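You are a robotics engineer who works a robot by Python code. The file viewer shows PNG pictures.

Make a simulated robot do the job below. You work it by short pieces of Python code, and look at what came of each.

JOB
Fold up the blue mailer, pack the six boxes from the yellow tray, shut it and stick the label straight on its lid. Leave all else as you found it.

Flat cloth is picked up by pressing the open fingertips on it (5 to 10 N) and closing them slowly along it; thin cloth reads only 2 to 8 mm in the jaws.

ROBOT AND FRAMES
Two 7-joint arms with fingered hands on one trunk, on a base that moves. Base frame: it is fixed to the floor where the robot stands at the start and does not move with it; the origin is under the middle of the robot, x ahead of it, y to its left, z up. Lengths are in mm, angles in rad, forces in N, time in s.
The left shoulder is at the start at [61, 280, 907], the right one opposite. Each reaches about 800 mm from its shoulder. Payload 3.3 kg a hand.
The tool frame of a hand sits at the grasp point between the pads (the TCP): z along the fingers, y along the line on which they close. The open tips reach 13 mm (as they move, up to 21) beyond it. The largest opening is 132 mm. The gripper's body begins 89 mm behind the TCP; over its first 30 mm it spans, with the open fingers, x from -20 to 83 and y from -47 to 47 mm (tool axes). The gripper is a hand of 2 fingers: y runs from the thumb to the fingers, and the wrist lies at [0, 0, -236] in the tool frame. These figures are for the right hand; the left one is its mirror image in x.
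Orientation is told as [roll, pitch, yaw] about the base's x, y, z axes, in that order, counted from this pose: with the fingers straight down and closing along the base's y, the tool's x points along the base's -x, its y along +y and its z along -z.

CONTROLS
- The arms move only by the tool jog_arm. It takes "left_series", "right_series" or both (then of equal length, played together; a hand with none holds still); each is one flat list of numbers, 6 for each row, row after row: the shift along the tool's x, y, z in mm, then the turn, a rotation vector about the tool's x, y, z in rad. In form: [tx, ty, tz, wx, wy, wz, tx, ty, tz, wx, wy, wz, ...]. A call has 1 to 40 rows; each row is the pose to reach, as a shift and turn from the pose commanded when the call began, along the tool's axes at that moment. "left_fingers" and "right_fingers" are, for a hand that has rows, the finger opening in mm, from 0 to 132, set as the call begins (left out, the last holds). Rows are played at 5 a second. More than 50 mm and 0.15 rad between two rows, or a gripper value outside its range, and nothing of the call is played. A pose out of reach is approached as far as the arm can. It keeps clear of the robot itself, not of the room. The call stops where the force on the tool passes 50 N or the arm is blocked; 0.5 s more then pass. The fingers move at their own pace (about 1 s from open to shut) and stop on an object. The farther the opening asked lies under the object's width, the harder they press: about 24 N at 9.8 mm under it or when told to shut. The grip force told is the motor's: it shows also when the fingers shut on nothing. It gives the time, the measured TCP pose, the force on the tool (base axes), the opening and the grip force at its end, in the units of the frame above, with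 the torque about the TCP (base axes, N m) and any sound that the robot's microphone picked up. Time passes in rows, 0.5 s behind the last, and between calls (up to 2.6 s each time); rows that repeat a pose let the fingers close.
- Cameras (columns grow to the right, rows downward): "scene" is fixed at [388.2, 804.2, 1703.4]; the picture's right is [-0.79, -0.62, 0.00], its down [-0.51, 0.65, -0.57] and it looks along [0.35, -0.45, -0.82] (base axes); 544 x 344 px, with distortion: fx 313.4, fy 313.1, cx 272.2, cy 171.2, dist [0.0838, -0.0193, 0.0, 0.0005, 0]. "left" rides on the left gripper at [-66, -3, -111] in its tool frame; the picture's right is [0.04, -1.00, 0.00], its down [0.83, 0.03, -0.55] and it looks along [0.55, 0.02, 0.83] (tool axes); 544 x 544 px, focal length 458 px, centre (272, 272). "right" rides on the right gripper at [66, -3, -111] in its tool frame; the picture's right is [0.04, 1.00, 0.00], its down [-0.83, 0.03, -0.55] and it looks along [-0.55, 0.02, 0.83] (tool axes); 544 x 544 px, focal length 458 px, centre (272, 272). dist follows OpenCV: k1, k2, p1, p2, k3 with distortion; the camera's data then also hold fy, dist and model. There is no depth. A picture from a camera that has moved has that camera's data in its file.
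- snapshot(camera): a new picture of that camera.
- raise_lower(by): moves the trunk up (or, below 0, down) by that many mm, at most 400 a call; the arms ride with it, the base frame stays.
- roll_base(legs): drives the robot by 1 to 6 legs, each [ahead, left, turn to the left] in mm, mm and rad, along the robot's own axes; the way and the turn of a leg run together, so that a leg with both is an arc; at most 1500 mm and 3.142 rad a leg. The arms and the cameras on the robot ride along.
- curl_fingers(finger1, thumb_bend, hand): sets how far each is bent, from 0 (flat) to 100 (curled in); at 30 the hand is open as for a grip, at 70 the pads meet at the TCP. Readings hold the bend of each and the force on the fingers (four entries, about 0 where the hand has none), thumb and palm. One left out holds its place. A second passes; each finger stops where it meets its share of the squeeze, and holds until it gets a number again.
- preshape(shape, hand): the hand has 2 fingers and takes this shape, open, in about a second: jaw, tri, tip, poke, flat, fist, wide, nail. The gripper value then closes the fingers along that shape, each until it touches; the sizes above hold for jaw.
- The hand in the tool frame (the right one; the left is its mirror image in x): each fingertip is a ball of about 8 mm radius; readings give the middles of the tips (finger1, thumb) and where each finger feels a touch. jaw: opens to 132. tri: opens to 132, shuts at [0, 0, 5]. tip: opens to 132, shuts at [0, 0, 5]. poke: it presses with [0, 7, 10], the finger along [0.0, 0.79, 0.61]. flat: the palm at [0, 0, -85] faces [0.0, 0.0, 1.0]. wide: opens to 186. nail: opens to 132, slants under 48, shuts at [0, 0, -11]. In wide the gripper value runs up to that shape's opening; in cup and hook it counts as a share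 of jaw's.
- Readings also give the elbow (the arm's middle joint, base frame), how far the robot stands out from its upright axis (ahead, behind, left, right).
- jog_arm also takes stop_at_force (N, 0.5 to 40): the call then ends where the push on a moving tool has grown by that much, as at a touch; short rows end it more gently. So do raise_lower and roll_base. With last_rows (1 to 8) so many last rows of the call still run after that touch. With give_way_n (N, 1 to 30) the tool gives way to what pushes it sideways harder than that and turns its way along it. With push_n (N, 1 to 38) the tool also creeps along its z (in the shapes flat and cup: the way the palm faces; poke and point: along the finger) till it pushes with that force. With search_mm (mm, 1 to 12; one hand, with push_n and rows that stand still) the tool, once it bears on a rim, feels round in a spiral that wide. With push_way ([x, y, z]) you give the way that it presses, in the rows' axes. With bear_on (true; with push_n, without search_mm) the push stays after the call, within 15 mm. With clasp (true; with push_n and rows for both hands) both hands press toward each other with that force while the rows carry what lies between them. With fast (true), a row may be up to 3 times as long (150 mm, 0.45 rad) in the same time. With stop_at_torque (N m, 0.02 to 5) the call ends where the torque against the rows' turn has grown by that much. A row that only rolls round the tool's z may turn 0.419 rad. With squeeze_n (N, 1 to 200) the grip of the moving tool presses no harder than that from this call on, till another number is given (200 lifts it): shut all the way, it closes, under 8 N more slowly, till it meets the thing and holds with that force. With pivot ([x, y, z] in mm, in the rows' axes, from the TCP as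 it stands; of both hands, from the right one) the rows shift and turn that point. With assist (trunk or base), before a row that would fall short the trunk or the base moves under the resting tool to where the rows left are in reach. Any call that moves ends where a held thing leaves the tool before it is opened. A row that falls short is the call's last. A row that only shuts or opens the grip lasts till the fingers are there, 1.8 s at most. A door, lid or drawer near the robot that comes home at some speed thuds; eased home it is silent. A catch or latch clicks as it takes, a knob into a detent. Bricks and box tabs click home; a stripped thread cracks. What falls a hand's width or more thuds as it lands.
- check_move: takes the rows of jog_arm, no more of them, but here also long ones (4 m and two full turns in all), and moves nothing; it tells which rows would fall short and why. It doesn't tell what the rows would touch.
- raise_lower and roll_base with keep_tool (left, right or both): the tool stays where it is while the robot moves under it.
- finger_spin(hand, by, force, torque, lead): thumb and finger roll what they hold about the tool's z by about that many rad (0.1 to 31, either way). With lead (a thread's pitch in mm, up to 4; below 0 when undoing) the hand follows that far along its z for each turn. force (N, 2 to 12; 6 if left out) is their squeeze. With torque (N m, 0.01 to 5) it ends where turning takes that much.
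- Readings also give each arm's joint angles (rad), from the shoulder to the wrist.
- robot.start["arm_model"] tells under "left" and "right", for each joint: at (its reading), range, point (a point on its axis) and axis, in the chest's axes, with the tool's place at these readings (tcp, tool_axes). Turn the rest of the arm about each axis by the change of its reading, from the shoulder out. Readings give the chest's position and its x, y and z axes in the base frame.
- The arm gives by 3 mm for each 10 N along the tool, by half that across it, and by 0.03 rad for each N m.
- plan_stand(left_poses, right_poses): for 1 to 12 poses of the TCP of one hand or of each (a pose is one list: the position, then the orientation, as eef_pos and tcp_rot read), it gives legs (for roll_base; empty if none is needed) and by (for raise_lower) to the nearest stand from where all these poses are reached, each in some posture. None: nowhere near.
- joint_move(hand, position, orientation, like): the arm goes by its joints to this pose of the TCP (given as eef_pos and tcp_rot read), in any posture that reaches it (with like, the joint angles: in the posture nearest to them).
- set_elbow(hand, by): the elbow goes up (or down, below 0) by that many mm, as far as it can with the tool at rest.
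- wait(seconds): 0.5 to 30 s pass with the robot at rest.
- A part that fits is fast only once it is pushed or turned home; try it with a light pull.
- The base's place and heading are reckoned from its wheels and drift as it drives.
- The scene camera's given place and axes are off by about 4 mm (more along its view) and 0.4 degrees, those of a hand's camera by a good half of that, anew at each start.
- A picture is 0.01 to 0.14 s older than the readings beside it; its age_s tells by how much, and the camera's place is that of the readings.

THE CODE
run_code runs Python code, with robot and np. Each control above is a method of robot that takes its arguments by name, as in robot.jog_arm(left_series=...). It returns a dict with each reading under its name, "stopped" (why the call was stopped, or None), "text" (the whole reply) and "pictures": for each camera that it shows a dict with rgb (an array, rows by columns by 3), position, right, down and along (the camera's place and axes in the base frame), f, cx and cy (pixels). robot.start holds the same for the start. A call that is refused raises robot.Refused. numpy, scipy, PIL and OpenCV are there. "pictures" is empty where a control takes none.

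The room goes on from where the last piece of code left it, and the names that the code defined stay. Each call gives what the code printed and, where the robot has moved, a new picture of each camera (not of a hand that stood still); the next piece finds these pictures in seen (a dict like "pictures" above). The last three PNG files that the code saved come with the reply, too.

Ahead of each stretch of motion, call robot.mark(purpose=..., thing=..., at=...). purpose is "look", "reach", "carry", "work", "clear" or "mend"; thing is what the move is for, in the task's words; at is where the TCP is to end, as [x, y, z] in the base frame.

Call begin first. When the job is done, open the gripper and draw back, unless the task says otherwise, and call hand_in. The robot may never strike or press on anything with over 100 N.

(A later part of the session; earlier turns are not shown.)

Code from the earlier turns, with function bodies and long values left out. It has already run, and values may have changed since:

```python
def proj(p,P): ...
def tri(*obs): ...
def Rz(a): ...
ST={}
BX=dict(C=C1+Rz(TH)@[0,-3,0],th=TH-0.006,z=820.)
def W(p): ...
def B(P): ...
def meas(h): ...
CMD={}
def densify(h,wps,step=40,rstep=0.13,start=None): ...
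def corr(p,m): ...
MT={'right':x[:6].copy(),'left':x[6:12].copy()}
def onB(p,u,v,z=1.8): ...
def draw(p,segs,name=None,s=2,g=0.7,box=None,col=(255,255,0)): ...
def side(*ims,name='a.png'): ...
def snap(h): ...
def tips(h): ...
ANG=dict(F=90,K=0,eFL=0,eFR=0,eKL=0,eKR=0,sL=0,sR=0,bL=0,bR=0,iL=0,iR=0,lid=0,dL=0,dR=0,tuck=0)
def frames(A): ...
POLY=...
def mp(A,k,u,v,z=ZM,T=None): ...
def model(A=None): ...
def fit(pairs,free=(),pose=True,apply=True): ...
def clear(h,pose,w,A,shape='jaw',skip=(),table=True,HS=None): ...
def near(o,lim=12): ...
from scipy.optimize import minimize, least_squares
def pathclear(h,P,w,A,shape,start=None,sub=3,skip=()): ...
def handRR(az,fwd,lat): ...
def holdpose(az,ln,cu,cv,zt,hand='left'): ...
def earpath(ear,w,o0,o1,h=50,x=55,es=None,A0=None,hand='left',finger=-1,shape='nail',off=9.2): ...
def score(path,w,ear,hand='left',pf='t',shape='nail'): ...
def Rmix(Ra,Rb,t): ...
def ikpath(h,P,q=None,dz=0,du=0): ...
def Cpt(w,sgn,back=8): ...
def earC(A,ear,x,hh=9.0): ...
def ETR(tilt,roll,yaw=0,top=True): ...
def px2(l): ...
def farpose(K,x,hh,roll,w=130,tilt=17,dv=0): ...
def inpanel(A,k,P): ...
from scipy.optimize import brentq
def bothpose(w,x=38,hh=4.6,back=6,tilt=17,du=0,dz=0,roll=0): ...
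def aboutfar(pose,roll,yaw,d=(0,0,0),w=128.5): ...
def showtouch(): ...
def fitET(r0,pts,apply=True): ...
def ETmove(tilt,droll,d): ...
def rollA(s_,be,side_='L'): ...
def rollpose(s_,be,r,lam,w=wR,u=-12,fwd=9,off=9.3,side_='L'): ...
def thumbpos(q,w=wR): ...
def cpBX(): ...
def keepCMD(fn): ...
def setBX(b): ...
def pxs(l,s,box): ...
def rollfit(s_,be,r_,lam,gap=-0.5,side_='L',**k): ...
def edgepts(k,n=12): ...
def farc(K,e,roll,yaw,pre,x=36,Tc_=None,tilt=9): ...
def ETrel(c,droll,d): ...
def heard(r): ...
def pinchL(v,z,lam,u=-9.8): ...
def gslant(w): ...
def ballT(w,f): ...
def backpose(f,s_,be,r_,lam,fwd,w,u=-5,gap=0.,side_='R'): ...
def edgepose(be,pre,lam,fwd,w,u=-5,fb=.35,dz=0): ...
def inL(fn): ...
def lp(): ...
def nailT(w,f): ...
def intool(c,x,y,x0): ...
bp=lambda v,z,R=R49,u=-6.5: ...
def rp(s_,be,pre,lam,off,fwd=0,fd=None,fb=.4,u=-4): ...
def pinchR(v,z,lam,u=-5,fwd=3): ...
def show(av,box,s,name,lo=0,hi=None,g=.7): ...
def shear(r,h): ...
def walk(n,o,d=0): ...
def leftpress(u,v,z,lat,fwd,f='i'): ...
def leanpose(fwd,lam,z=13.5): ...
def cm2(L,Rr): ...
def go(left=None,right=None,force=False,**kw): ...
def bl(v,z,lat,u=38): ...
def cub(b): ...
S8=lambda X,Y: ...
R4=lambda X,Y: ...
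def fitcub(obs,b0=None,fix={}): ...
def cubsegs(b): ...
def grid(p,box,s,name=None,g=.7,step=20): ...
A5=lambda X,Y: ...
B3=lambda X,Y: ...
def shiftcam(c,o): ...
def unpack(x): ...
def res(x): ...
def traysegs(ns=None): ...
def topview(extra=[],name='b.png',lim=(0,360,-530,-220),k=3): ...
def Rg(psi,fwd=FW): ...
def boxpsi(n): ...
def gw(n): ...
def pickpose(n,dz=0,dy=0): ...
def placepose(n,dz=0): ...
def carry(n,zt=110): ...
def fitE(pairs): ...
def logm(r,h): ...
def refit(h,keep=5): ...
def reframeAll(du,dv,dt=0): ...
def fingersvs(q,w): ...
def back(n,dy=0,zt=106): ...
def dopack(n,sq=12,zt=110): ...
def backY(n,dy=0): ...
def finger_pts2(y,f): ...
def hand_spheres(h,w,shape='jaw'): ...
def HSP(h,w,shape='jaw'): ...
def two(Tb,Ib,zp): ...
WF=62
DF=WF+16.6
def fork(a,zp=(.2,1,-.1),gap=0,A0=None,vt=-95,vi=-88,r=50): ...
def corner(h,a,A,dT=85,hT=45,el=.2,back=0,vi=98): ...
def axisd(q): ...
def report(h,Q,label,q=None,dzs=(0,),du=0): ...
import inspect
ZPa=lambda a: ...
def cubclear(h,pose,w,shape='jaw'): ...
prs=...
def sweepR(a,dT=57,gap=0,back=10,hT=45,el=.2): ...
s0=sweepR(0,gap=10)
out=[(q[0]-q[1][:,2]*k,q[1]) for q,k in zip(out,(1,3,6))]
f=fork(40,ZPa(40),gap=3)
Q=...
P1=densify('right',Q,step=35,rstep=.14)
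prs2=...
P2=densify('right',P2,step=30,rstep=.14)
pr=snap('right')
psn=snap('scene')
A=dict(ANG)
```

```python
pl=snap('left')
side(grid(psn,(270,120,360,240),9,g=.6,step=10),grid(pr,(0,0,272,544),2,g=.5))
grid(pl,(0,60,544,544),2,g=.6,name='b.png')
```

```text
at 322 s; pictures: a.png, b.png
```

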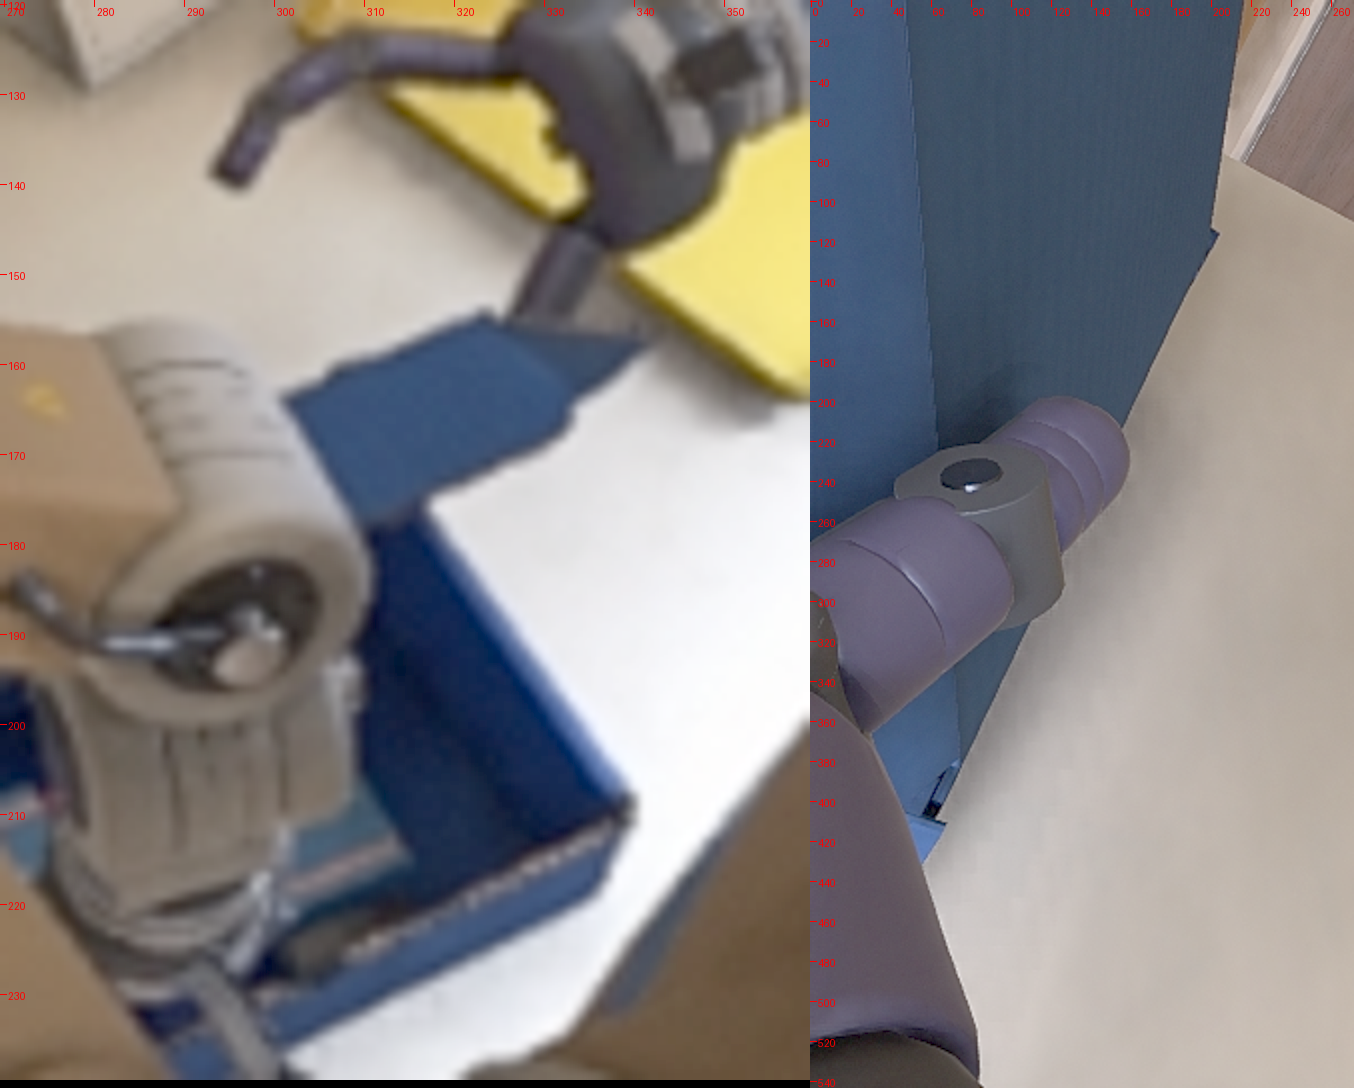

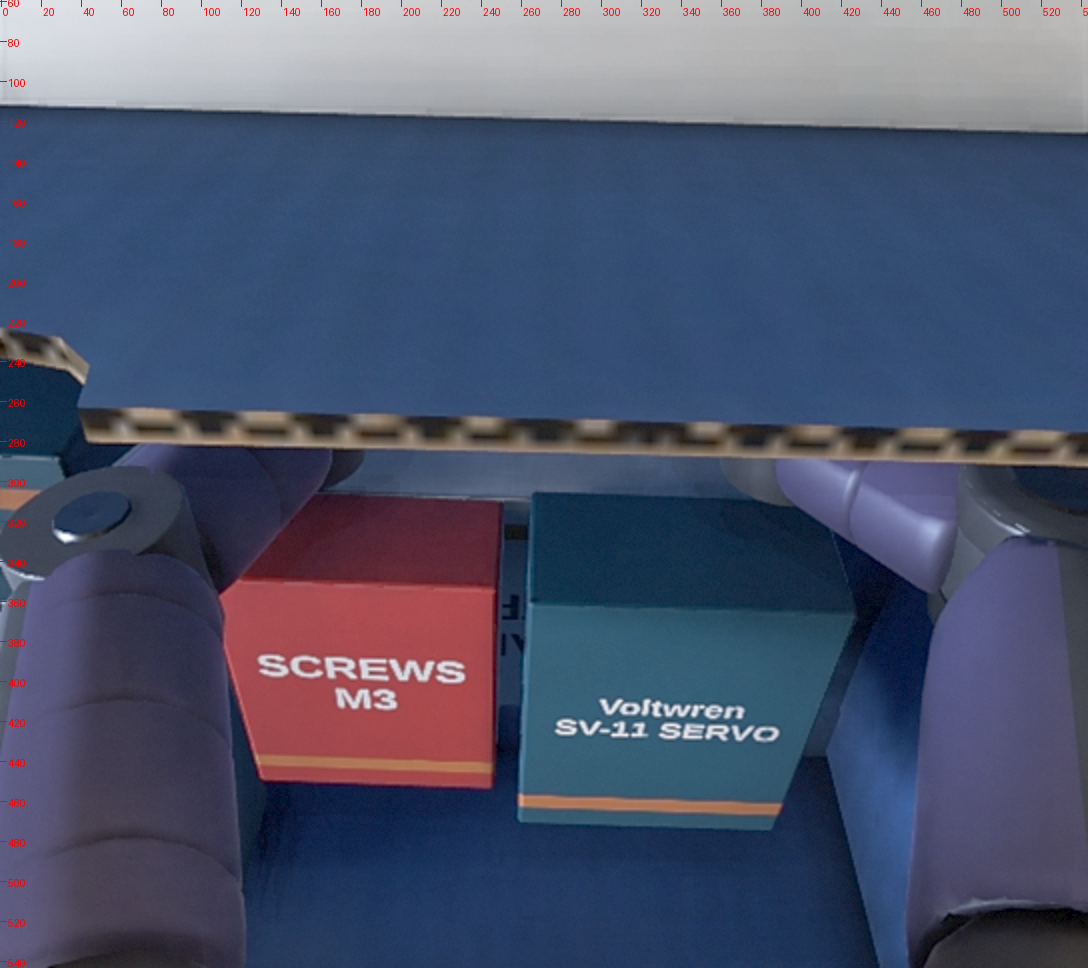

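```python
A0=dict(ANG); ANG.update(K=89,lid=20,dR=15)
prs3=[(psn,(339.5,209.5),('F',-148.7,-117.3,.9)),(psn,(336,218.5),('base',-76.7,-119.6,0)),(psn,(323.5,154.5),('lid',297.9,-107,0)),(psn,(341.5,157.5),('dR',268.1,-172.7,0)),
      (pr,(203,115),('lid',148.9,112,0)),(pr,(75,379),('lid',150,-109.4,0)),(pl,(40,271),('F',-148.7,10,.9))]
fit(prs3,free=('lid','dR','tuck'),pose=True,apply=False)
fit(prs3,free=('lid','dR','K'),pose=True,apply=False)
ANG.update(A0)
print(tips('right'))
```

```text
shift [-13.5  -2.3] turn deg -5.52 {'lid': 19.2, 'dR': 20.1, 'tuck': 47.0} res [0.7, 2.5, -0.3, 3.2, -0.6, 0.0, 1.2, -0.2, 0.8, 5.3, 0.5, -4.0, -1.1, 0.3]
shift [-13.4  -2.3] turn deg -5.48 {'lid': 18.9, 'dR': 20.2, 'K': 89.2} res [0.6, 2.5, -0.3, 3.2, -0.6, 0.0, 1.1, -0.2, 0.5, 5.0, 0.2, -4.3, -1.2, 0.7]
[array([ 116.32, -103.92,  175.27]), array([  47.74, -104.61,  135.46])]
at 322 s; pictures: none, as the robot has not moved
```

```python
ANG.update(K=89,lid=20,dR=15)
old=dict(BX); fit(prs3,free=('lid','dR'),pose=True,apply=False)
reframeAll(-13.5,-2.3,np.radians(-5.5)); ANG.update(K=89,lid=19.2,dR=20)
def flappen(A,k='dR'):
    pl_=np.array(POLY[k][:5]); pts=np.vstack([np.linspace(a,b,25) for a,b in zip(pl_[:-1],pl_[1:])]); T=frames(A)
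    P=np.array([mp(A,k,u,v,z=z,T=T) for u,v in pts for z in(0,1.8)]); av=np.abs(P[:,1])
    m=(av>112.5)&(av<121.4)&(P[:,0]<76.7)
    return round(float(P[m,2].min()-76),1) if m.any() else None
for lid in (0,5,10,15,19,25):
    print(lid,[ (a,flappen({**ANG,'lid':lid,'dR':a})) for a in (10,20,30,40,50,60,70,80,85)])
print(tips('right'),tips('left'))
psn=snap('scene'); pr=snap('right')
side(draw(pr,model(),s=1),draw(psn,model(),s=5,box=(220,100,360,260)),draw(pl,model(),s=1))
```

```text
shift [-13.5  -2.3] turn deg -5.52 {'lid': 19.2, 'dR': 20.1} res [0.7, 2.5, -0.3, 3.2, -0.6, 0.0, 1.2, -0.2, 0.8, 5.3, 0.5, -4.0, -1.1, 0.3]
0 [(10, -0.1), (20, -0.0), (30, 0.0), (40, -0.1), (50, -0.0), (60, 0.2), (70, 0.5), (80, 3.0), (85, 12.5)]
5 [(10, -0.3), (20, -0.2), (30, -0.2), (40, -0.3), (50, -0.2), (60, -0.2), (70, 0.0), (80, 1.9), (85, 10.2)]
10 [(10, -0.4), (20, -0.4), (30, -0.5), (40, -0.5), (50, -0.5), (60, -0.5), (70, -0.5), (80, 0.8), (85, 7.9)]
15 [(10, -0.6), (20, -0.7), (30, -0.8), (40, -0.9), (50, -1.0), (60, -1.3), (70, -1.3), (80, -0.4), (85, 5.4)]
19 [(10, -0.7), (20, -0.9), (30, -1.0), (40, -1.3), (50, -1.7), (60, -2.0), (70, -2.0), (80, -1.3), (85, 3.4)]
25 [(10, -1.0), (20, -1.2), (30, -1.6), (40, -2.2), (50, -2.7), (60, -3.1), (70, -3.1), (80, -2.8), (85, 0.4)]
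[array([138.96, -88.71, 175.27]), array([ 70.76, -95.97, 135.46])] [array([-45.24,  24.24,  12.55]), array([-48.  ,  62.05,  12.53])]
at 322 s; pictures: a.png
```

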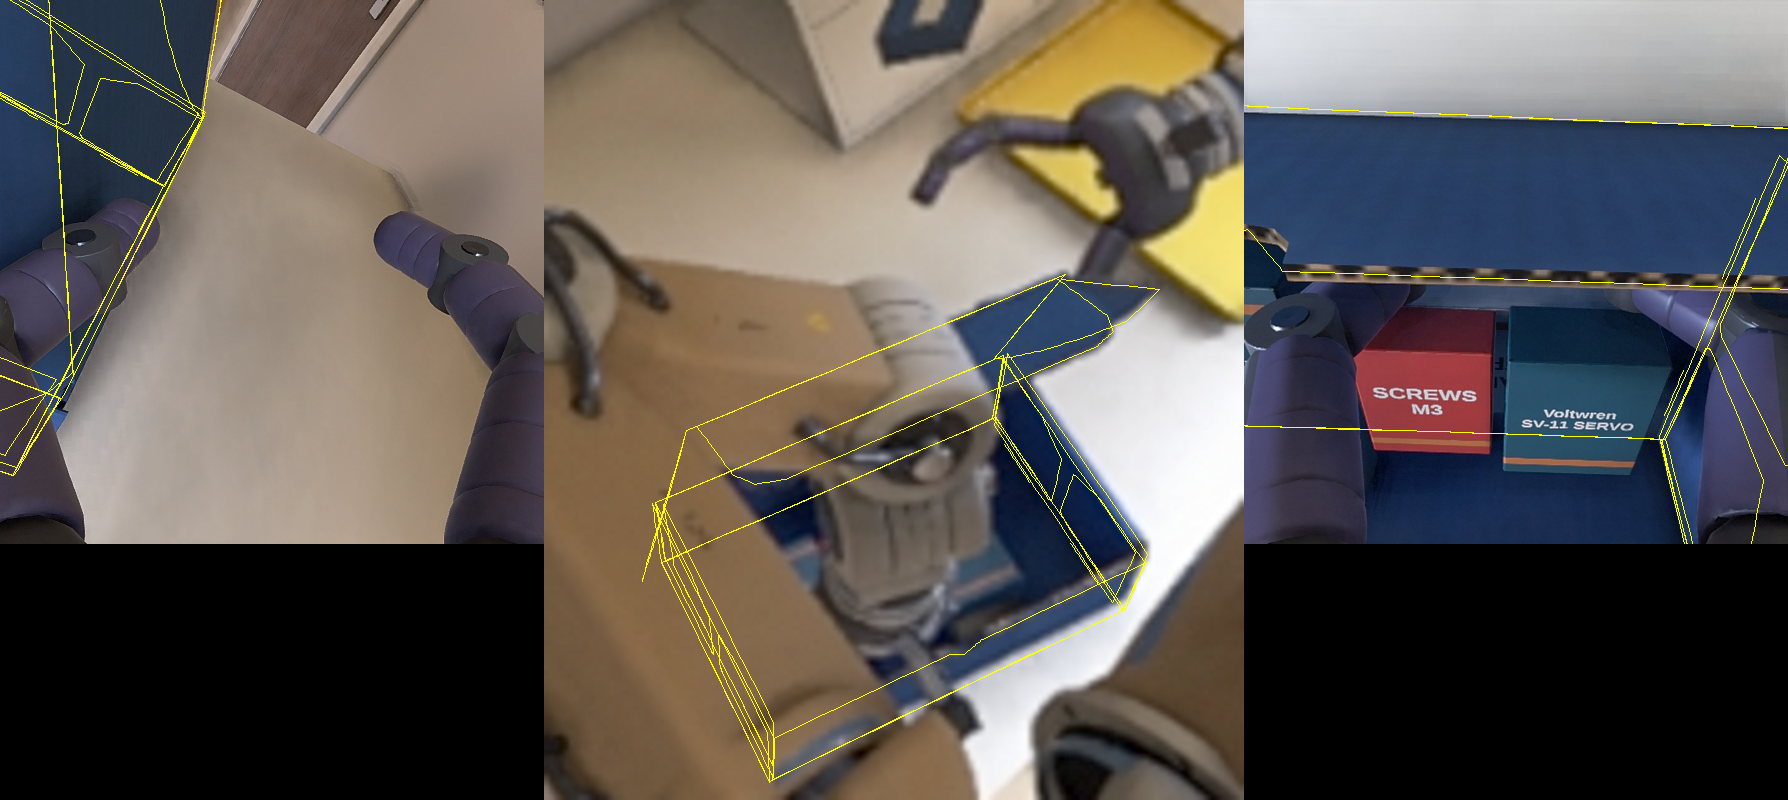

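```python
print('left vs card now',near(clear('left',meas('left'),22,ANG),15))
print('right now',near(clear('right',meas('right'),WF,ANG),15))
def Aof(a):
    return {**ANG,'dR':a,'lid':float(np.interp(a,[0,20,45,60,75,90,110],[2,16,16,12,7,2,1])),'K':float(np.interp(a,[0,10,75,100],[86,89,89,86]))}
def sweep2(a,dT=63,gap=0,hT=49,el=.2,A=None):
    A=dict(A or Aof(a)); A['dR']=a
    Tb=mp(A,'dR',148.9+dT,-(109.4+hT),z=-8.5-gap)
    vi=np.interp(a,[0,30,60,90],[140,128,112,102]); bk=np.interp(a,[0,40,80],[26,18,12])+gap*.5
    f=lambda d: np.linalg.norm(mp(A,'lid',148.9+d,-vi,z=-8-bk)-Tb)-DF
    d=brentq(f,dT,220); return two(Tb,mp(A,'lid',148.9+d,-vi,z=-8-bk),(np.interp(a,[0,60],[-.2,0]),1,-el))[0]
for a in (10,20,30,45,60,75,90,100,110):
    q=sweep2(a); print(a,np.round(q[0]),'thumb',np.round(q[0]+q[1]@ballT(WF,'t')),np.round(q[1][:,2],2),np.round(q[1][:,1],2),near(clear('right',q,WF,Aof(a)),14))
c=CMD['right']; print(c[0])
q=sweep2(14)
Q=[(c[0]+[10,-14,2],Rmix(c[1],q[1],.25)),(q[0]+[2,10,0],Rmix(c[1],q[1],.8)),q]
Pb=densify('right',Q,step=15,rstep=.1)
for p in Pb: print(np.round(p[0]),np.round(p[0]+p[1]@ballT(WF,'t')),near(clear('right',p,WF,Aof(14)),14))
```

```text
left vs card now {'tuck': (-20.5, 'wrist'), 'base': (1.5, 'ttip'), 'table': (3.3, 'ttip'), 'iL': (9.4, 'tprox'), 'eFL': (12.3, 'tprox'), 'F': (12.5, 'tprox'), 'sL': (14.9, 'tprox')}
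right now {'dR': (0.7, 'tprox'), 'lid': (2.7, 'tdist')}
10 [  82. -152.  173.] thumb [  70. -159.  136.] [-0.18  0.95 -0.25] [0.28 0.3  0.91] {'dR': (0.5, 'ttip')}
20 [  65. -150.  169.] thumb [  54. -159.  132.] [-0.16  0.94 -0.3 ] [0.27 0.34 0.9 ] {'dR': (0.5, 'ttip')}
30 [  61. -147.  165.] thumb [  46. -157.  130.] [-0.15  0.93 -0.33] [0.37 0.36 0.86] {'dR': (0.5, 'ttip')}
45 [  55. -140.  159.] thumb [  35. -151.  127.] [-0.16  0.92 -0.36] [0.51 0.39 0.77] {'dR': (0.5, 'ttip')}
60 [  56. -132.  154.] thumb [  29. -142.  128.] [-0.18  0.91 -0.37] [0.68 0.38 0.63] {'dR': (0.5, 'ttip')}
75 [  59. -124.  153.] thumb [  27. -131.  131.] [-0.16  0.94 -0.31] [0.8  0.31 0.52] {'dR': (0.5, 'ttip'), 'lid': (12.7, 'ftip')}
90 [  68. -115.  153.] thumb [  32. -119.  137.] [-0.12  0.96 -0.25] [0.89 0.21 0.39] {'dR': (0.5, 'ttip'), 'lid': (12.0, 'ftip')}
100 [  71. -111.  154.] thumb [  35. -110.  138.] [-0.02  0.98 -0.21] [0.92 0.1  0.38] {'dR': (0.5, 'ttip'), 'lid': (12.0, 'ftip')}
110 [  71. -107.  155.] thumb [  36. -101.  138.] [ 0.08  0.98 -0.16] [ 0.91 -0.01  0.4 ] {'dR': (0.5, 'ttip'), 'lid': (12.0, 'ftip')}
[101.69 -92.36 154.54]
[107. -99. 156.] [ 75. -98. 132.] {'dR': (-7.3, 'tprox'), 'lid': (-2.3, 'tdist')}
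[ 112. -106.  157.] [  82. -107.  131.] {'dR': (3.6, 'tprox'), 'lid': (5.5, 'tdist')}
[ 105. -113.  160.] [  77. -115.  131.] {'dR': (2.2, 'ttip'), 'lid': (2.6, 'ttip')}
[  98. -120.  163.] [  72. -123.  132.] {'dR': (0.0, 'ttip'), 'lid': (6.2, 'ttip')}
[  91. -127.  166.] [  68. -132.  133.] {'dR': (-1.9, 'ttip'), 'lid': (13.3, 'ttip')}
[  84. -135.  169.] [  64. -140.  135.] {'dR': (-3.7, 'ttip')}
[  77. -142.  171.] [  60. -148.  136.] {'dR': (-5.3, 'ttip')}
[  76. -147.  171.] [  62. -153.  135.] {'dR': (-2.5, 'ttip')}
[  75. -152.  171.] [  63. -159.  134.] {'dR': (0.5, 'ttip')}
at 322 s; pictures: none, as the robot has not moved
```

```python
q=sweep2(13)
def atT(tb,R): return (np.array(tb,float)-R@ballT(WF,'t'),R)
Q=[atT([82,-101,134],Rmix(c[1],q[1],.2)),atT([82,-122,134],Rmix(c[1],q[1],.55)),atT([75,-146,135],Rmix(c[1],q[1],.9)),q]
Pb=densify('right',Q,step=18,rstep=.12); print(len(Pb))
robot.mark(purpose='mend',thing='right dust flap of the blue mailer',at=W(q[0]).tolist())
r=go(right=Pb)
psn=snap('scene'); pr=snap('right'); pl=snap('left'); A=Aof(13)
side(draw(pr,model(A),s=1),draw(psn,model(A),s=5,box=(220,100,360,260)),draw(pl,model(A),s=1))
```

```text
9
left  p [-47.    43.64  16.7 ] z [0.09, -0.01, -1.0] y [0.08, -1.0, 0.02] F [-6.84  0.36 23.2 ] w 22.9 g 0.0 ff [0.1, 0.0, 0.0, 0.0, 22.9, 0.1]
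      q [1.6, -0.04, -2.17, 2.03, -1.01, -0.34, 1.8] tips [[0.1, 19.2, 4.4], [0.3, -18.7, 3.8]] jaw [63.0, 63.0]
right p [  76.93 -151.6   172.  ] z [-0.17, 0.95, -0.27] y [0.28, 0.31, 0.91] F [ 2.07  0.78 -0.1 ] w 60.8 g 0.1 ff [0.1, 0.0, 0.0, 0.0, 1.7, 0.0]
      q [0.85, 1.17, -1.39, 2.0, -0.28, 0.49, 1.18] tips [[0.3, 39.2, 5.1], [-0.3, -39.3, 5.3]] jaw [51.0, 52.0]
t 324.1 stopped None ['left_still pressing with: 24', 'left_touch: [-, [-5.2, -20.2, 13.9]]', 'right_touch: [-, [5.4, -43.5, 13.6]]', "right joints allow a turn about the tool's z of: [1.745, -4.189]"]
at 324 s; pictures: scene, right, a.png
```

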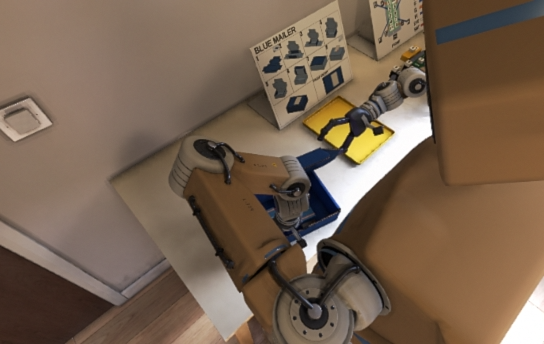

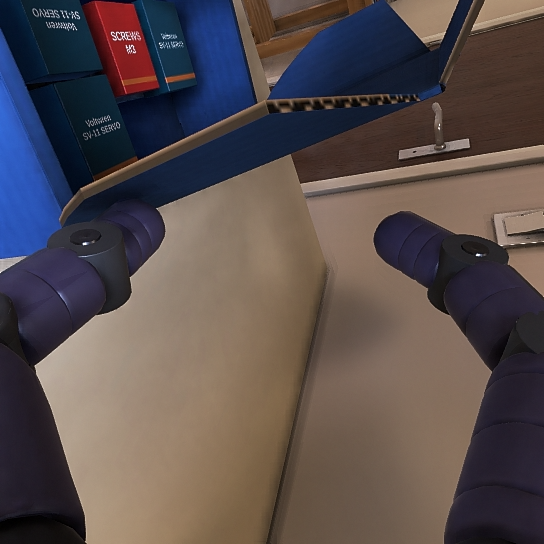

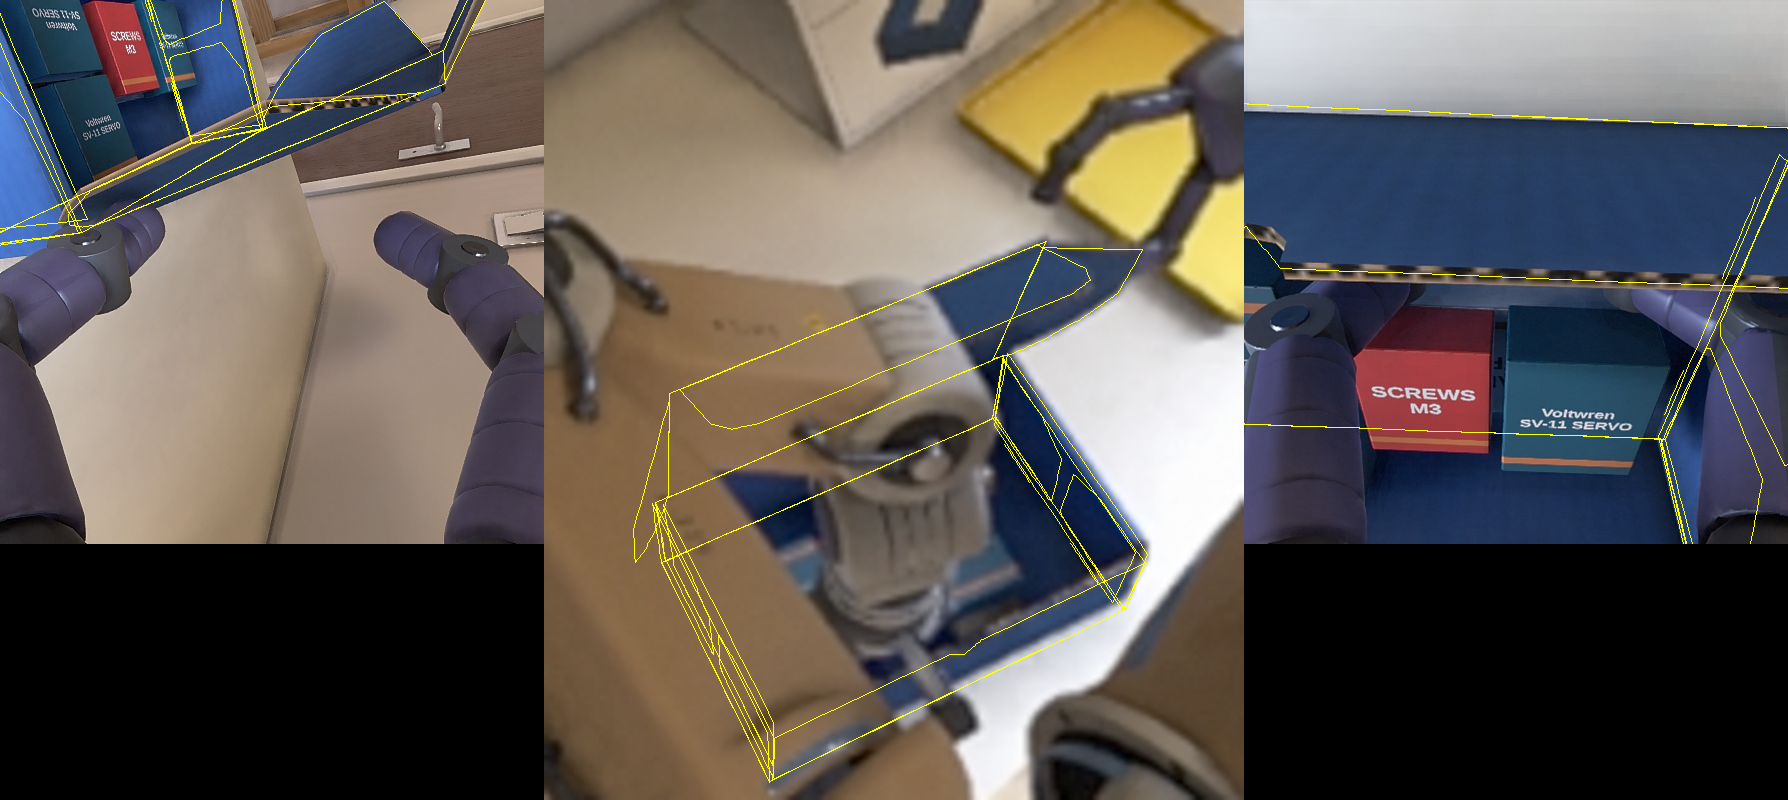

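```python
P2=[sweep2(a) for a in (20,28,36,45,53,60,68,75,83,90,98,106,112)]
print(ikpath('right',P2)[:2])
robot.mark(purpose='work',thing='crease the right dust flap of the blue mailer',at=W(P2[-1][0]).tolist())
r=go(right=P2,stop_at_force=8)
psn=snap('scene'); pr=snap('right'); pl=snap('left'); A=Aof(110)
side(draw(pr,model(A),s=1),draw(psn,model(A),s=5,box=(220,100,360,260)),draw(pl,model(A),s=1))
```

```text
(0.41, 0.0)
left  p [-47.68  42.98  15.8 ] z [0.1, -0.01, -1.0] y [0.08, -1.0, 0.02] F [-7.01  0.95 22.7 ] w 22.8 g 0.1 ff [0.1, 0.1, 0.1, 0.0, 22.7, 0.0]
      q [1.59, -0.04, -2.17, 2.03, -1.01, -0.34, 1.8] tips [[0.1, 19.2, 4.4], [0.3, -18.7, 3.8]] jaw [63.0, 63.0]
right p [  71.36 -104.43  154.4 ] z [0.1, 0.98, -0.16] y [0.91, -0.02, 0.41] F [-0.62 -2.63  0.1 ] w 60.9 g 0.1 ff [0.1, 0.0, 0.1, 0.0, 1.9, 0.0]
      q [0.52, 1.05, -1.34, 2.1, 0.07, 0.17, 1.88] tips [[0.3, 39.2, 5.1], [-0.3, -39.3, 5.3]] jaw [51.0, 52.0]
t 327.6 stopped None ['left_still pressing with: 24', 'left_touch: [-, [-4.7, -20.8, 13.6]]', 'right_touch: [-, [0.8, -36.4, 12.0]]', "right joints allow a turn about the tool's z of: [1.047, -4.887]"]
at 328 s; pictures: scene, right, a.png
```

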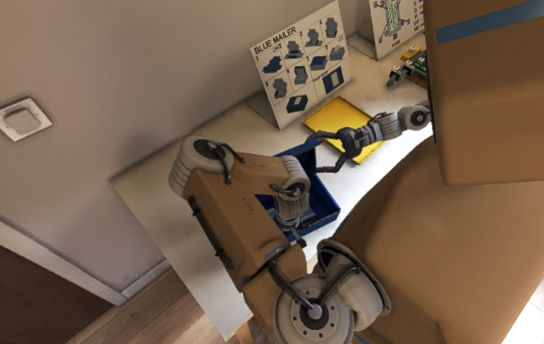

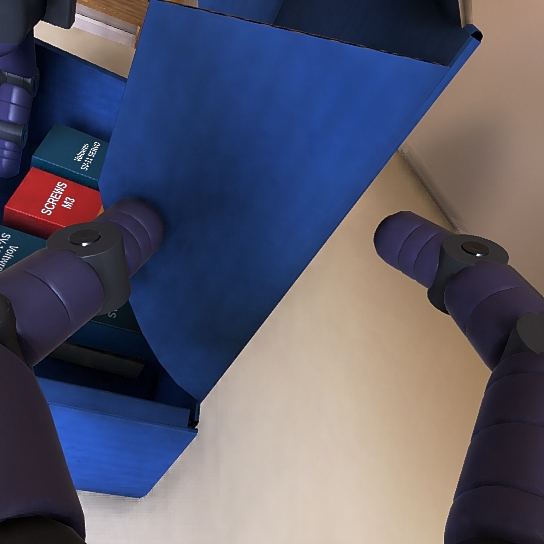

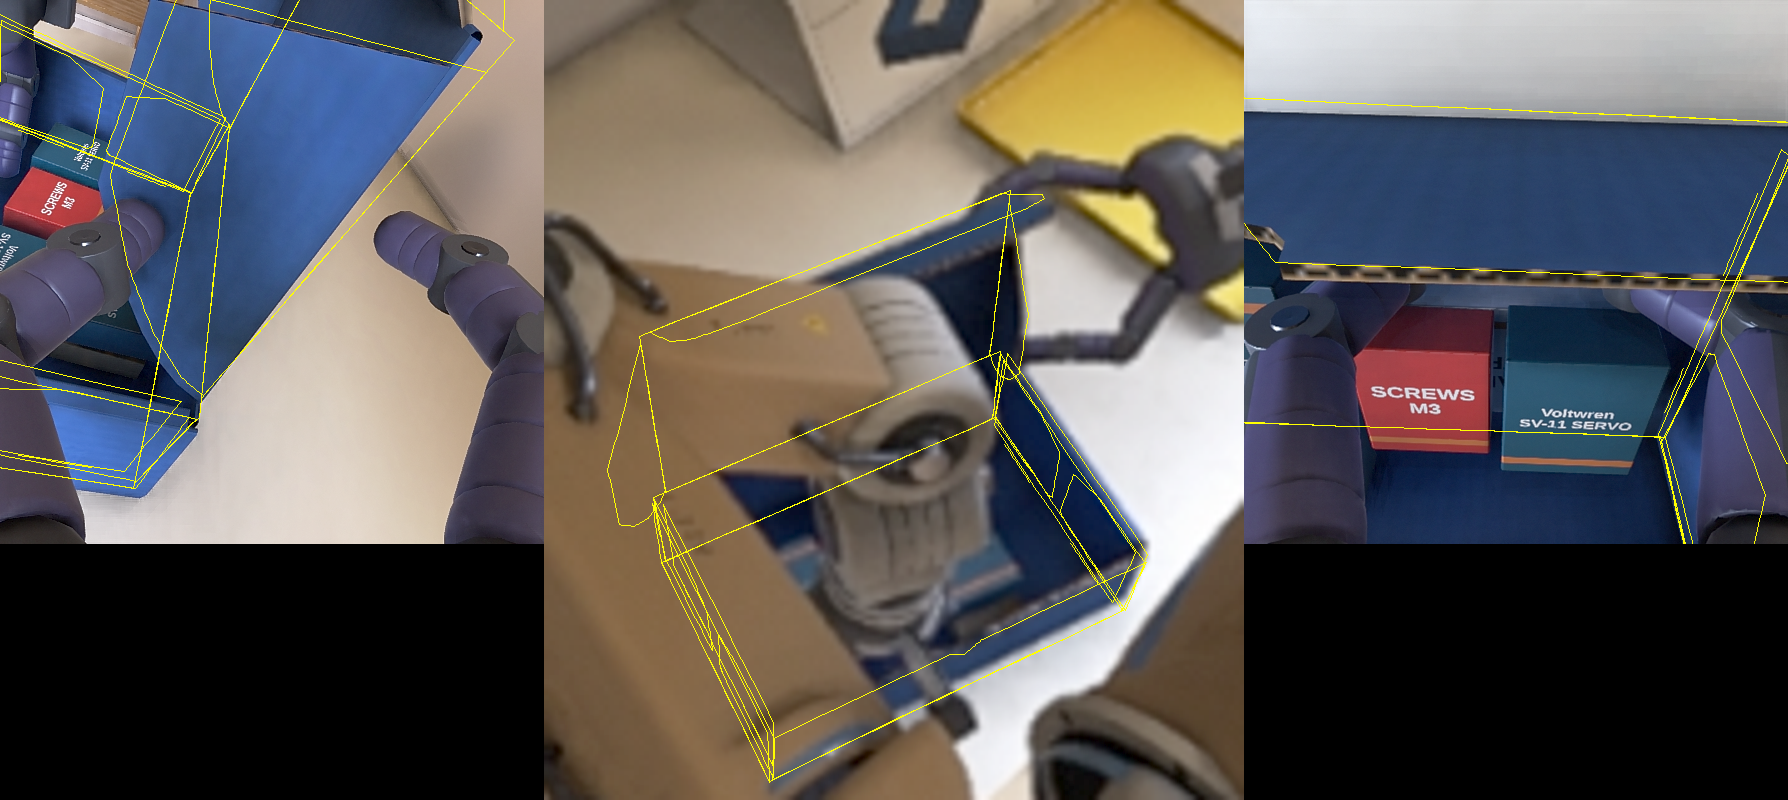

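```python
side(grid(pr,(100,360,260,520),5,g=.6,step=10),grid(pr,(400,0,544,160),5,g=.6,step=10))
side(grid(pr,(0,0,240,240),4,g=.55,step=20),name='b.png')
```

```text
at 328 s; pictures: a.png, b.png
```

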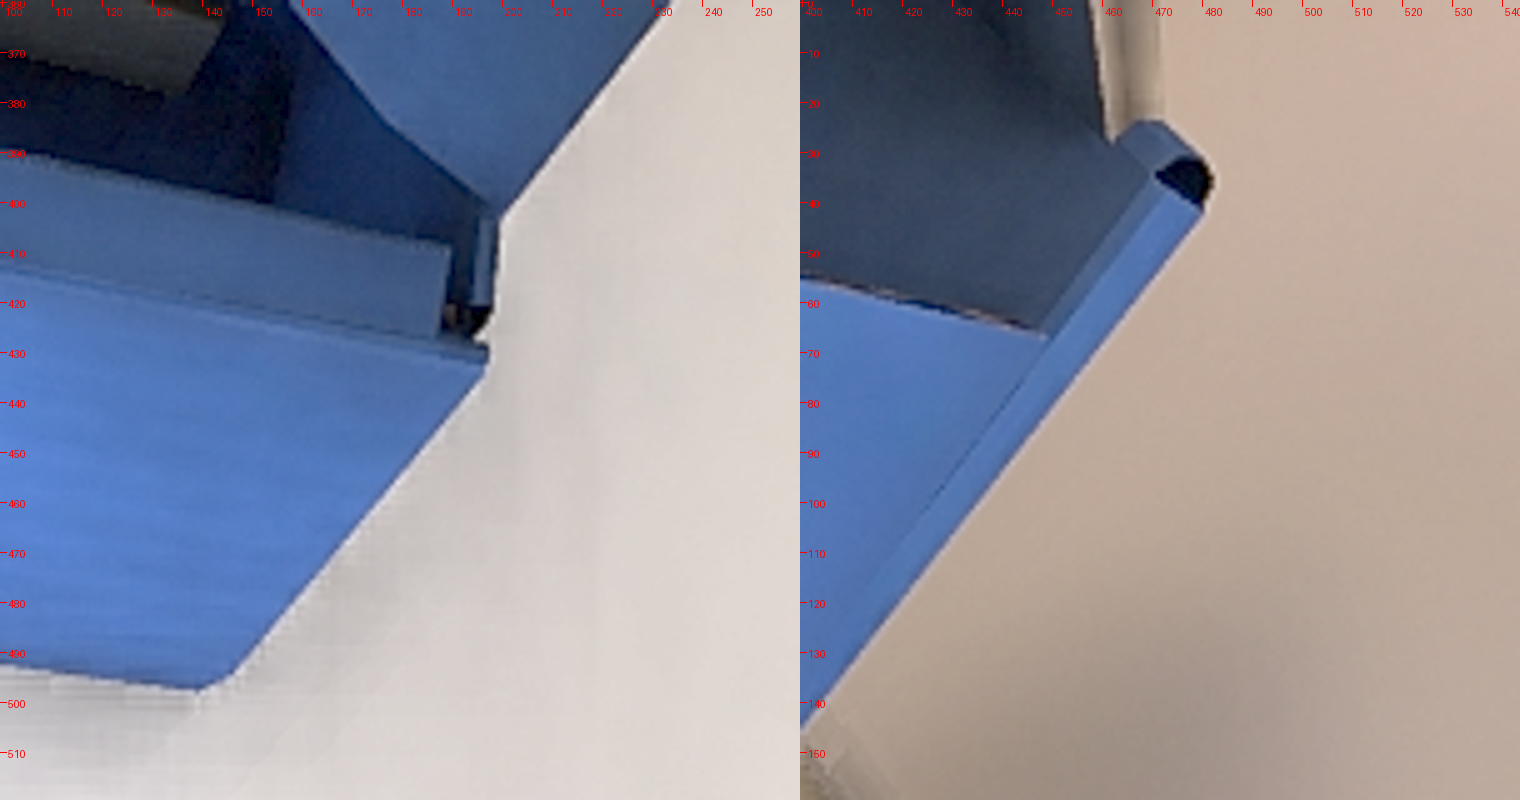

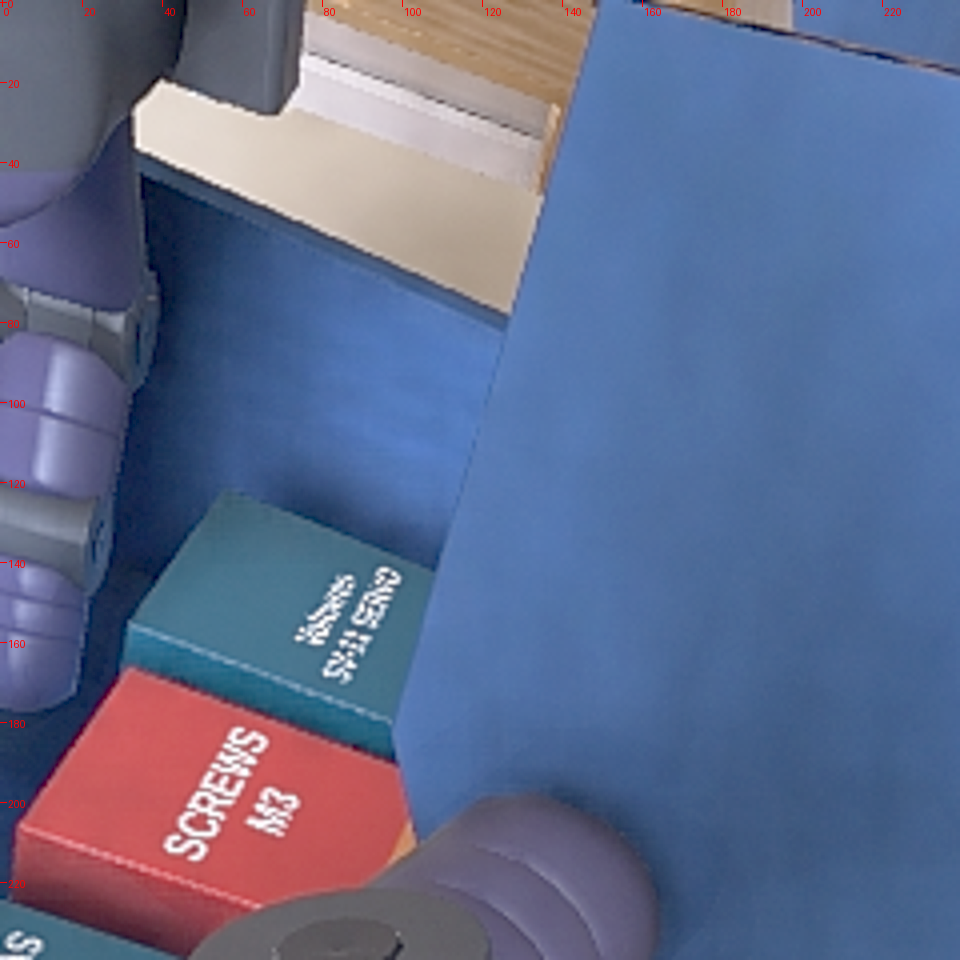

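```python
ANG.update(K=87,lid=3,dR=110)
prs4=[(pr,(196.5,433.5),('sR',77.3,-193.7,0)),(pr,(146,494),('sR',77.3,-119.6,0)),(pr,(470,34.5),('lid',297.9,-109.4,1.8)),(pr,(480,41.5),('lid',297.9,-109.4,0)),
      (pr,(98,184),('dR',215,-172.7,0)),(pr,(448.5,67),('dR',291,-109.4,0)),(pr,(198,421),('lid',148.9,-109.4,0)),(psn,(339.5,209.5),('F',-148.7,-117.3,.9))]
fit(prs4,free=('lid','dR','K'),pose=True,apply=False)
fit(prs4+[(pl,(40,271),('F',-148.7,10,.9))],free=('lid','dR','K'),pose=True,apply=False)
fit(prs4,free=('lid','dR','K'),pose=False,apply=False)
```

```text
shift [ -5.2 -11. ] turn deg 3.57 {'lid': 7.9, 'dR': 119.3, 'K': 84.6} res [-3.9, 3.5, -9.1, 11.2, 8.0, -14.2, 5.7, -16.8, 3.1, 5.3, 6.7, -6.3, 11.7, -7.2, 4.9, -0.3]
shift [ 2.3 -2.2] turn deg -1.53 {'lid': 10.2, 'dR': 112.9, 'K': 82.3} res [-11.5, -2.9, -15.0, 6.2, 7.1, -12.9, 5.0, -15.3, 4.1, 6.6, 6.6, -5.6, 13.7, -8.9, 0.8, 2.8, -3.6, 6.2]
shift [0. 0.] turn deg 0.00 {'lid': 11.1, 'dR': 110.4, 'K': 81.3} res [-7.7, -13.3, -11.2, -3.2, 7.4, -13.4, 4.8, -16.1, 5.2, 6.9, 8.0, -7.8, 18.8, -18.2, 0.7, 2.5]
at 328 s; pictures: none, as the robot has not moved
```

```python
prs4=[(pr,(196.5,433.5),('sR',77.3,-193.7,0)),(pr,(146,494),('sR',77.3,-119.6,0)),(pr,(470,34.5),('lid',297.9,-109.4,1.8)),(pr,(480,41.5),('lid',297.9,-109.4,0)),
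      (pr,(98,184),('dR',215,-172.7,0)),(pr,(448.5,67),('dR',291,-109.4,0)),(pr,(198,421),('K',148.9,-117.3,0)),(pr,(199,403),('lid',148.9,-109.4,0)),(psn,(339.5,209.5),('F',-148.7,-117.3,.9))]
fit(prs4,free=('lid','dR','K'),pose=True,apply=False)
fit(prs4+[(pl,(40,271),('F',-148.7,10,.9))],free=('lid','dR','K'),pose=True,apply=False)
fit(prs4,free=('lid','dR','K'),pose=False,apply=False)
for px in((196.5,433.5),(198,421),(199,403),(188,408),(186,427)): print(px,[np.round(onB(pr,*px,z=z),1).tolist() for z in(73,76)])
print(np.round(onB(pr,146,494,z=1.8),1),np.round(onB(pr,139,497,z=0),1),np.round(onB(pr,100,492,z=0),1))
print([np.round(onB(pr,*px,z=76),1).tolist() for px in((35,37),(126,78),(36,43),(126,82))])
print([np.round(onB(pr,*px,z=76),1).tolist() for px in((100,389),(188,408),(100,412),(186,427))])
```

```text
shift [ 2.5 -4.4] turn deg 0.61 {'lid': 1.8, 'dR': 114.5, 'K': 88.9} res [1.0, -2.0, -4.6, 6.1, 11.3, -17.0, 8.8, -19.2, -1.9, -3.5, 9.7, -10.1, 2.7, 5.3, 3.5, 3.8, 1.5, 0.7]
shift [ 2.2 -1.2] turn deg -0.95 {'lid': 6.0, 'dR': 111.9, 'K': 85.1} res [-8.0, -6.8, -11.8, 2.5, 10.1, -15.9, 7.7, -18.2, -0.3, -0.6, 9.2, -9.4, 6.1, 4.0, 7.4, 2.7, 0.6, 2.5, -2.8, 4.8]
shift [0. 0.] turn deg 0.00 {'lid': 6.9, 'dR': 110.2, 'K': 84.1} res [-7.7, -13.3, -11.2, -3.2, 10.3, -16.0, 7.6, -18.4, -0.2, -0.4, 10.0, -10.4, 9.1, -1.7, 9.9, -2.7, 0.7, 2.5]
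(196.5, 433.5) [[81.4, -123.9, 73.0], [80.4, -125.4, 76.0]]
(198, 421) [[81.4, -119.0, 73.0], [80.5, -120.6, 76.0]]
(199, 403) [[81.1, -111.6, 73.0], [80.1, -113.4, 76.0]]
(188, 408) [[77.0, -114.7, 73.0], [76.2, -116.4, 76.0]]
(186, 427) [[77.2, -122.3, 73.0], [76.3, -123.8, 76.0]]
[  82.5 -121.4    1.8] [  79.9 -122.6    0. ] [  62.2 -123.     0. ]
[[-52.3, 109.9, 76.0], [5.3, 110.0, 76.0], [-49.4, 102.9, 76.0], [6.4, 104.6, 76.0]]
[[44.3, -116.7, 76.0], [76.2, -116.4, 76.0], [46.3, -124.9, 76.0], [76.3, -123.8, 76.0]]
at 328 s; pictures: none, as the robot has not moved
```

```python
def fitz(pairs,free=(),cams=()):
    n=len(free)
    def f(x):
        A=dict(ANG); A.update(zip(free,x[4:])); T=frames(A)
        return np.concatenate([proj(c,W(Rz(x[2])@mp(A,*m,T=T)+[x[0],x[1],x[3] if any(c is k for k in cams) else 0]))[0]-px for c,px,m in pairs]+[x[:4]*[1e-3,1e-3,.1,1e-3]]+[(x[4:]-[ANG[k] for k in free])*1e-3])
    s=least_squares(f,[0,0,0.,0]+[float(ANG[k]) for k in free],x_scale=[1,1,.01,1]+[1]*n)
    print('shift',np.round(s.x[:2],1),'dz %.1f turn deg %.2f'%(s.x[3],np.degrees(s.x[2])),dict(zip(free,np.round(s.x[4:],1).tolist())),'res',np.round(s.fun[:2*len(pairs)],1).tolist()); return s.x
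fitz(prs4,('lid','dR','K'),(pr,))
fitz(prs4+[(pl,(40,271),('F',-148.7,10,.9))],('lid','dR','K'),(pr,))
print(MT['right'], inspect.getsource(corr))
# fingertip check in the picture
for t in tips('right'): print(np.round(t,1),np.round(proj(pr,W(t))[0]))
for t in tips('left'): print(np.round(t,1),np.round(proj(pr,W(t))[0]))
```

```text
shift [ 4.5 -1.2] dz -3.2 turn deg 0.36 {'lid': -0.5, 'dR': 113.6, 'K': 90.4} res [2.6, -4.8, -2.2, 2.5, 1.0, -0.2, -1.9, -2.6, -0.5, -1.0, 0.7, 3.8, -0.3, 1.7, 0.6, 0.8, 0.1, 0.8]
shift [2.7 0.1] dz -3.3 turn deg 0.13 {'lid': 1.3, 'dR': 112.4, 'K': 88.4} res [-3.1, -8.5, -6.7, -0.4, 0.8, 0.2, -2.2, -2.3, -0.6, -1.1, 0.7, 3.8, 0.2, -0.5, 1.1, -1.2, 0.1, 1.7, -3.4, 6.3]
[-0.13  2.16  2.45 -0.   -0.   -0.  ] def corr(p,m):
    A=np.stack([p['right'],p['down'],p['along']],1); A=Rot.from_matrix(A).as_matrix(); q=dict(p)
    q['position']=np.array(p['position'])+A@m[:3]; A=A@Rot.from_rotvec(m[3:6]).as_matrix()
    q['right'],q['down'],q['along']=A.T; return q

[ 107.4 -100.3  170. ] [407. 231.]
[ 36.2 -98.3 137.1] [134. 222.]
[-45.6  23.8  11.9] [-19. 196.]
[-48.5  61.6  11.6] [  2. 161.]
at 328 s; pictures: none, as the robot has not moved
```

```python
reframeAll(3.0,-0.5,0.002); ANG.update(K=87,lid=2,dR=52)
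x,y,hd=ST['robot x, y, heading']; print('robot in box frame',np.round(B([x,y,821.7]),0),'rel heading',np.degrees(hd-BX['th']))
def LA(phi,**k): 
    K=k.pop('K',89.5 if phi<88 else 87); return {**ANG,'K':K,'lid':180-K-phi,**k}
def cornerG(h,a,A,dT=88,hT=42,el=.25,back=0,vi=97,gap=0,zu=0):
    sg=1 if h=='left' else -1; k='dL' if sg>0 else 'dR'; A=dict(A); A[k]=a
    Tb=mp(A,k,148.9+dT,sg*(109.4+hT),z=-8.5-gap)
    f=lambda d: np.linalg.norm(mp(A,'lid',148.9+d,sg*vi,z=-8-back)-Tb)-DF
    d=brentq(f,dT,220); return two(Tb,mp(A,'lid',148.9+d,sg*vi,z=-8-back),(zu,-sg,-el))[0],d
for h,hT in(('right',46),('left',37)):
    Q=[]
    for phi,a,back,dT in((91,48,14,86),(91,70,10,86),(91,94,3,86),(80,95,0,84),(70,95,0,82),(60,95,0,82),(50,94,0,82),(45,93,0,82)):
        A=LA(phi,dL=a,dR=a); q,d=cornerG(h,a,A,dT=dT,hT=hT,back=back); Q.append(q)
        print(h,phi,a,'d %.0f'%d,np.round(q[0]),np.round(q[1][:,2],2),np.round(q[1][:,1],2),near(clear(h,q,WF,A),12))
    globals()['QC'+h[0]]=Q
report('right',QCr,'right corner',dzs=(0,60))
```

```text
robot in box frame [-271. -107.    0.] rel heading 15.92054800563778
right 91 48 d 119 [  82. -126.  178.] [-0.4   0.75 -0.53] [0.65 0.64 0.41] {'dR': (0.5, 'ttip')}
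right 91 70 d 123 [  73. -120.  180.] [-0.28  0.86 -0.43] [0.76 0.47 0.45] {'dR': (0.5, 'ttip'), 'lid': (10.0, 'ftip')}
right 91 94 d 135 [  65. -111.  185.] [-0.06  0.95 -0.29] [0.75 0.24 0.61] {'dR': (0.5, 'ttip'), 'lid': (3.0, 'ftip'), 'tuck': (8.0, 'fdist')}
right 80 95 d 137 [  40. -111.  180.] [-0.02  0.96 -0.27] [0.58 0.23 0.78] {'lid': (-0.0, 'ftip'), 'dR': (0.5, 'ttip'), 'tuck': (4.7, 'fdist')}
right 70 95 d 135 [  23. -111.  170.] [-0.    0.97 -0.25] [0.43 0.23 0.87] {'lid': (0.0, 'ftip'), 'dR': (0.5, 'ttip'), 'tuck': (6.3, 'fdist')}
right 60 95 d 135 [   7. -111.  159.] [ 0.    0.97 -0.24] [0.28 0.23 0.93] {'lid': (-0.0, 'ftip'), 'dR': (0.5, 'ttip'), 'tuck': (6.6, 'fdist')}
right 50 94 d 135 [  -7. -111.  145.] [ 0.    0.97 -0.24] [0.11 0.24 0.97] {'lid': (0.0, 'ftip'), 'dR': (0.5, 'ttip'), 'tuck': (7.0, 'fdist')}
right 45 93 d 134 [ -12. -112.  138.] [-0.    0.97 -0.25] [0.03 0.25 0.97] {'lid': (-0.0, 'ftip'), 'dR': (0.5, 'ttip'), 'tuck': (7.3, 'fdist')}
left 91 48 d 134 [ 84. 123. 185.] [-0.25 -0.81 -0.53] [ 0.57 -0.56  0.6 ] {'dL': (0.5, 'ttip')}
left 91 70 d 136 [ 77. 118. 186.] [-0.18 -0.89 -0.42] [ 0.65 -0.43  0.62] {'dL': (0.5, 'ttip'), 'lid': (10.0, 'ftip')}
left 91 94 d 144 [ 70. 111. 190.] [-0.04 -0.96 -0.29] [ 0.64 -0.24  0.73] {'dL': (0.5, 'ttip'), 'lid': (3.0, 'ftip'), 'tuck': (4.0, 'ftip')}
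left 80 95 d 145 [ 43. 111. 184.] [-0.01 -0.97 -0.26] [ 0.45 -0.24  0.86] {'lid': (0.0, 'ftip'), 'dL': (0.5, 'ttip'), 'tuck': (1.1, 'ftip')}
left 70 95 d 143 [ 25. 111. 175.] [-0.   -0.97 -0.25] [ 0.29 -0.24  0.93] {'lid': (-0.0, 'ftip'), 'dL': (0.5, 'ttip'), 'tuck': (1.8, 'fdist')}
left 60 95 d 143 [  9. 111. 164.] [ 0.   -0.97 -0.24] [ 0.13 -0.24  0.96] {'lid': (-0.0, 'ftip'), 'dL': (0.5, 'ttip'), 'tuck': (2.1, 'ftip')}
left 50 94 d 142 [ -6. 111. 151.] [ 0.   -0.97 -0.24] [-0.04 -0.24  0.97] {'lid': (0.0, 'ftip'), 'dL': (0.5, 'ttip'), 'tuck': (2.2, 'ftip')}
left 45 93 d 142 [-12. 112. 144.] [ 0.   -0.97 -0.25] [-0.13 -0.25  0.96] {'lid': (0.0, 'ftip'), 'dL': (0.5, 'ttip'), 'tuck': (2.2, 'ftip')}
right corner axis 348
     (0, (0.25, 0.0), (0.25, 0.0), [1.2, 0.9, -1.3, 1.8, -0.9, 0.5, 1.8], [0.3, 1.1, -1.2, 2.2, -0.1, 0.1, 0.6])
     (60, (0.45, 0.0), (0.45, 0.0), [1.1, 0.8, -1.4, 1.7, -0.9, 0.5, 1.7], [0.2, 1.0, -1.2, 2.0, -0.1, 0.2, 0.5])
at 328 s; pictures: none, as the robot has not moved
```

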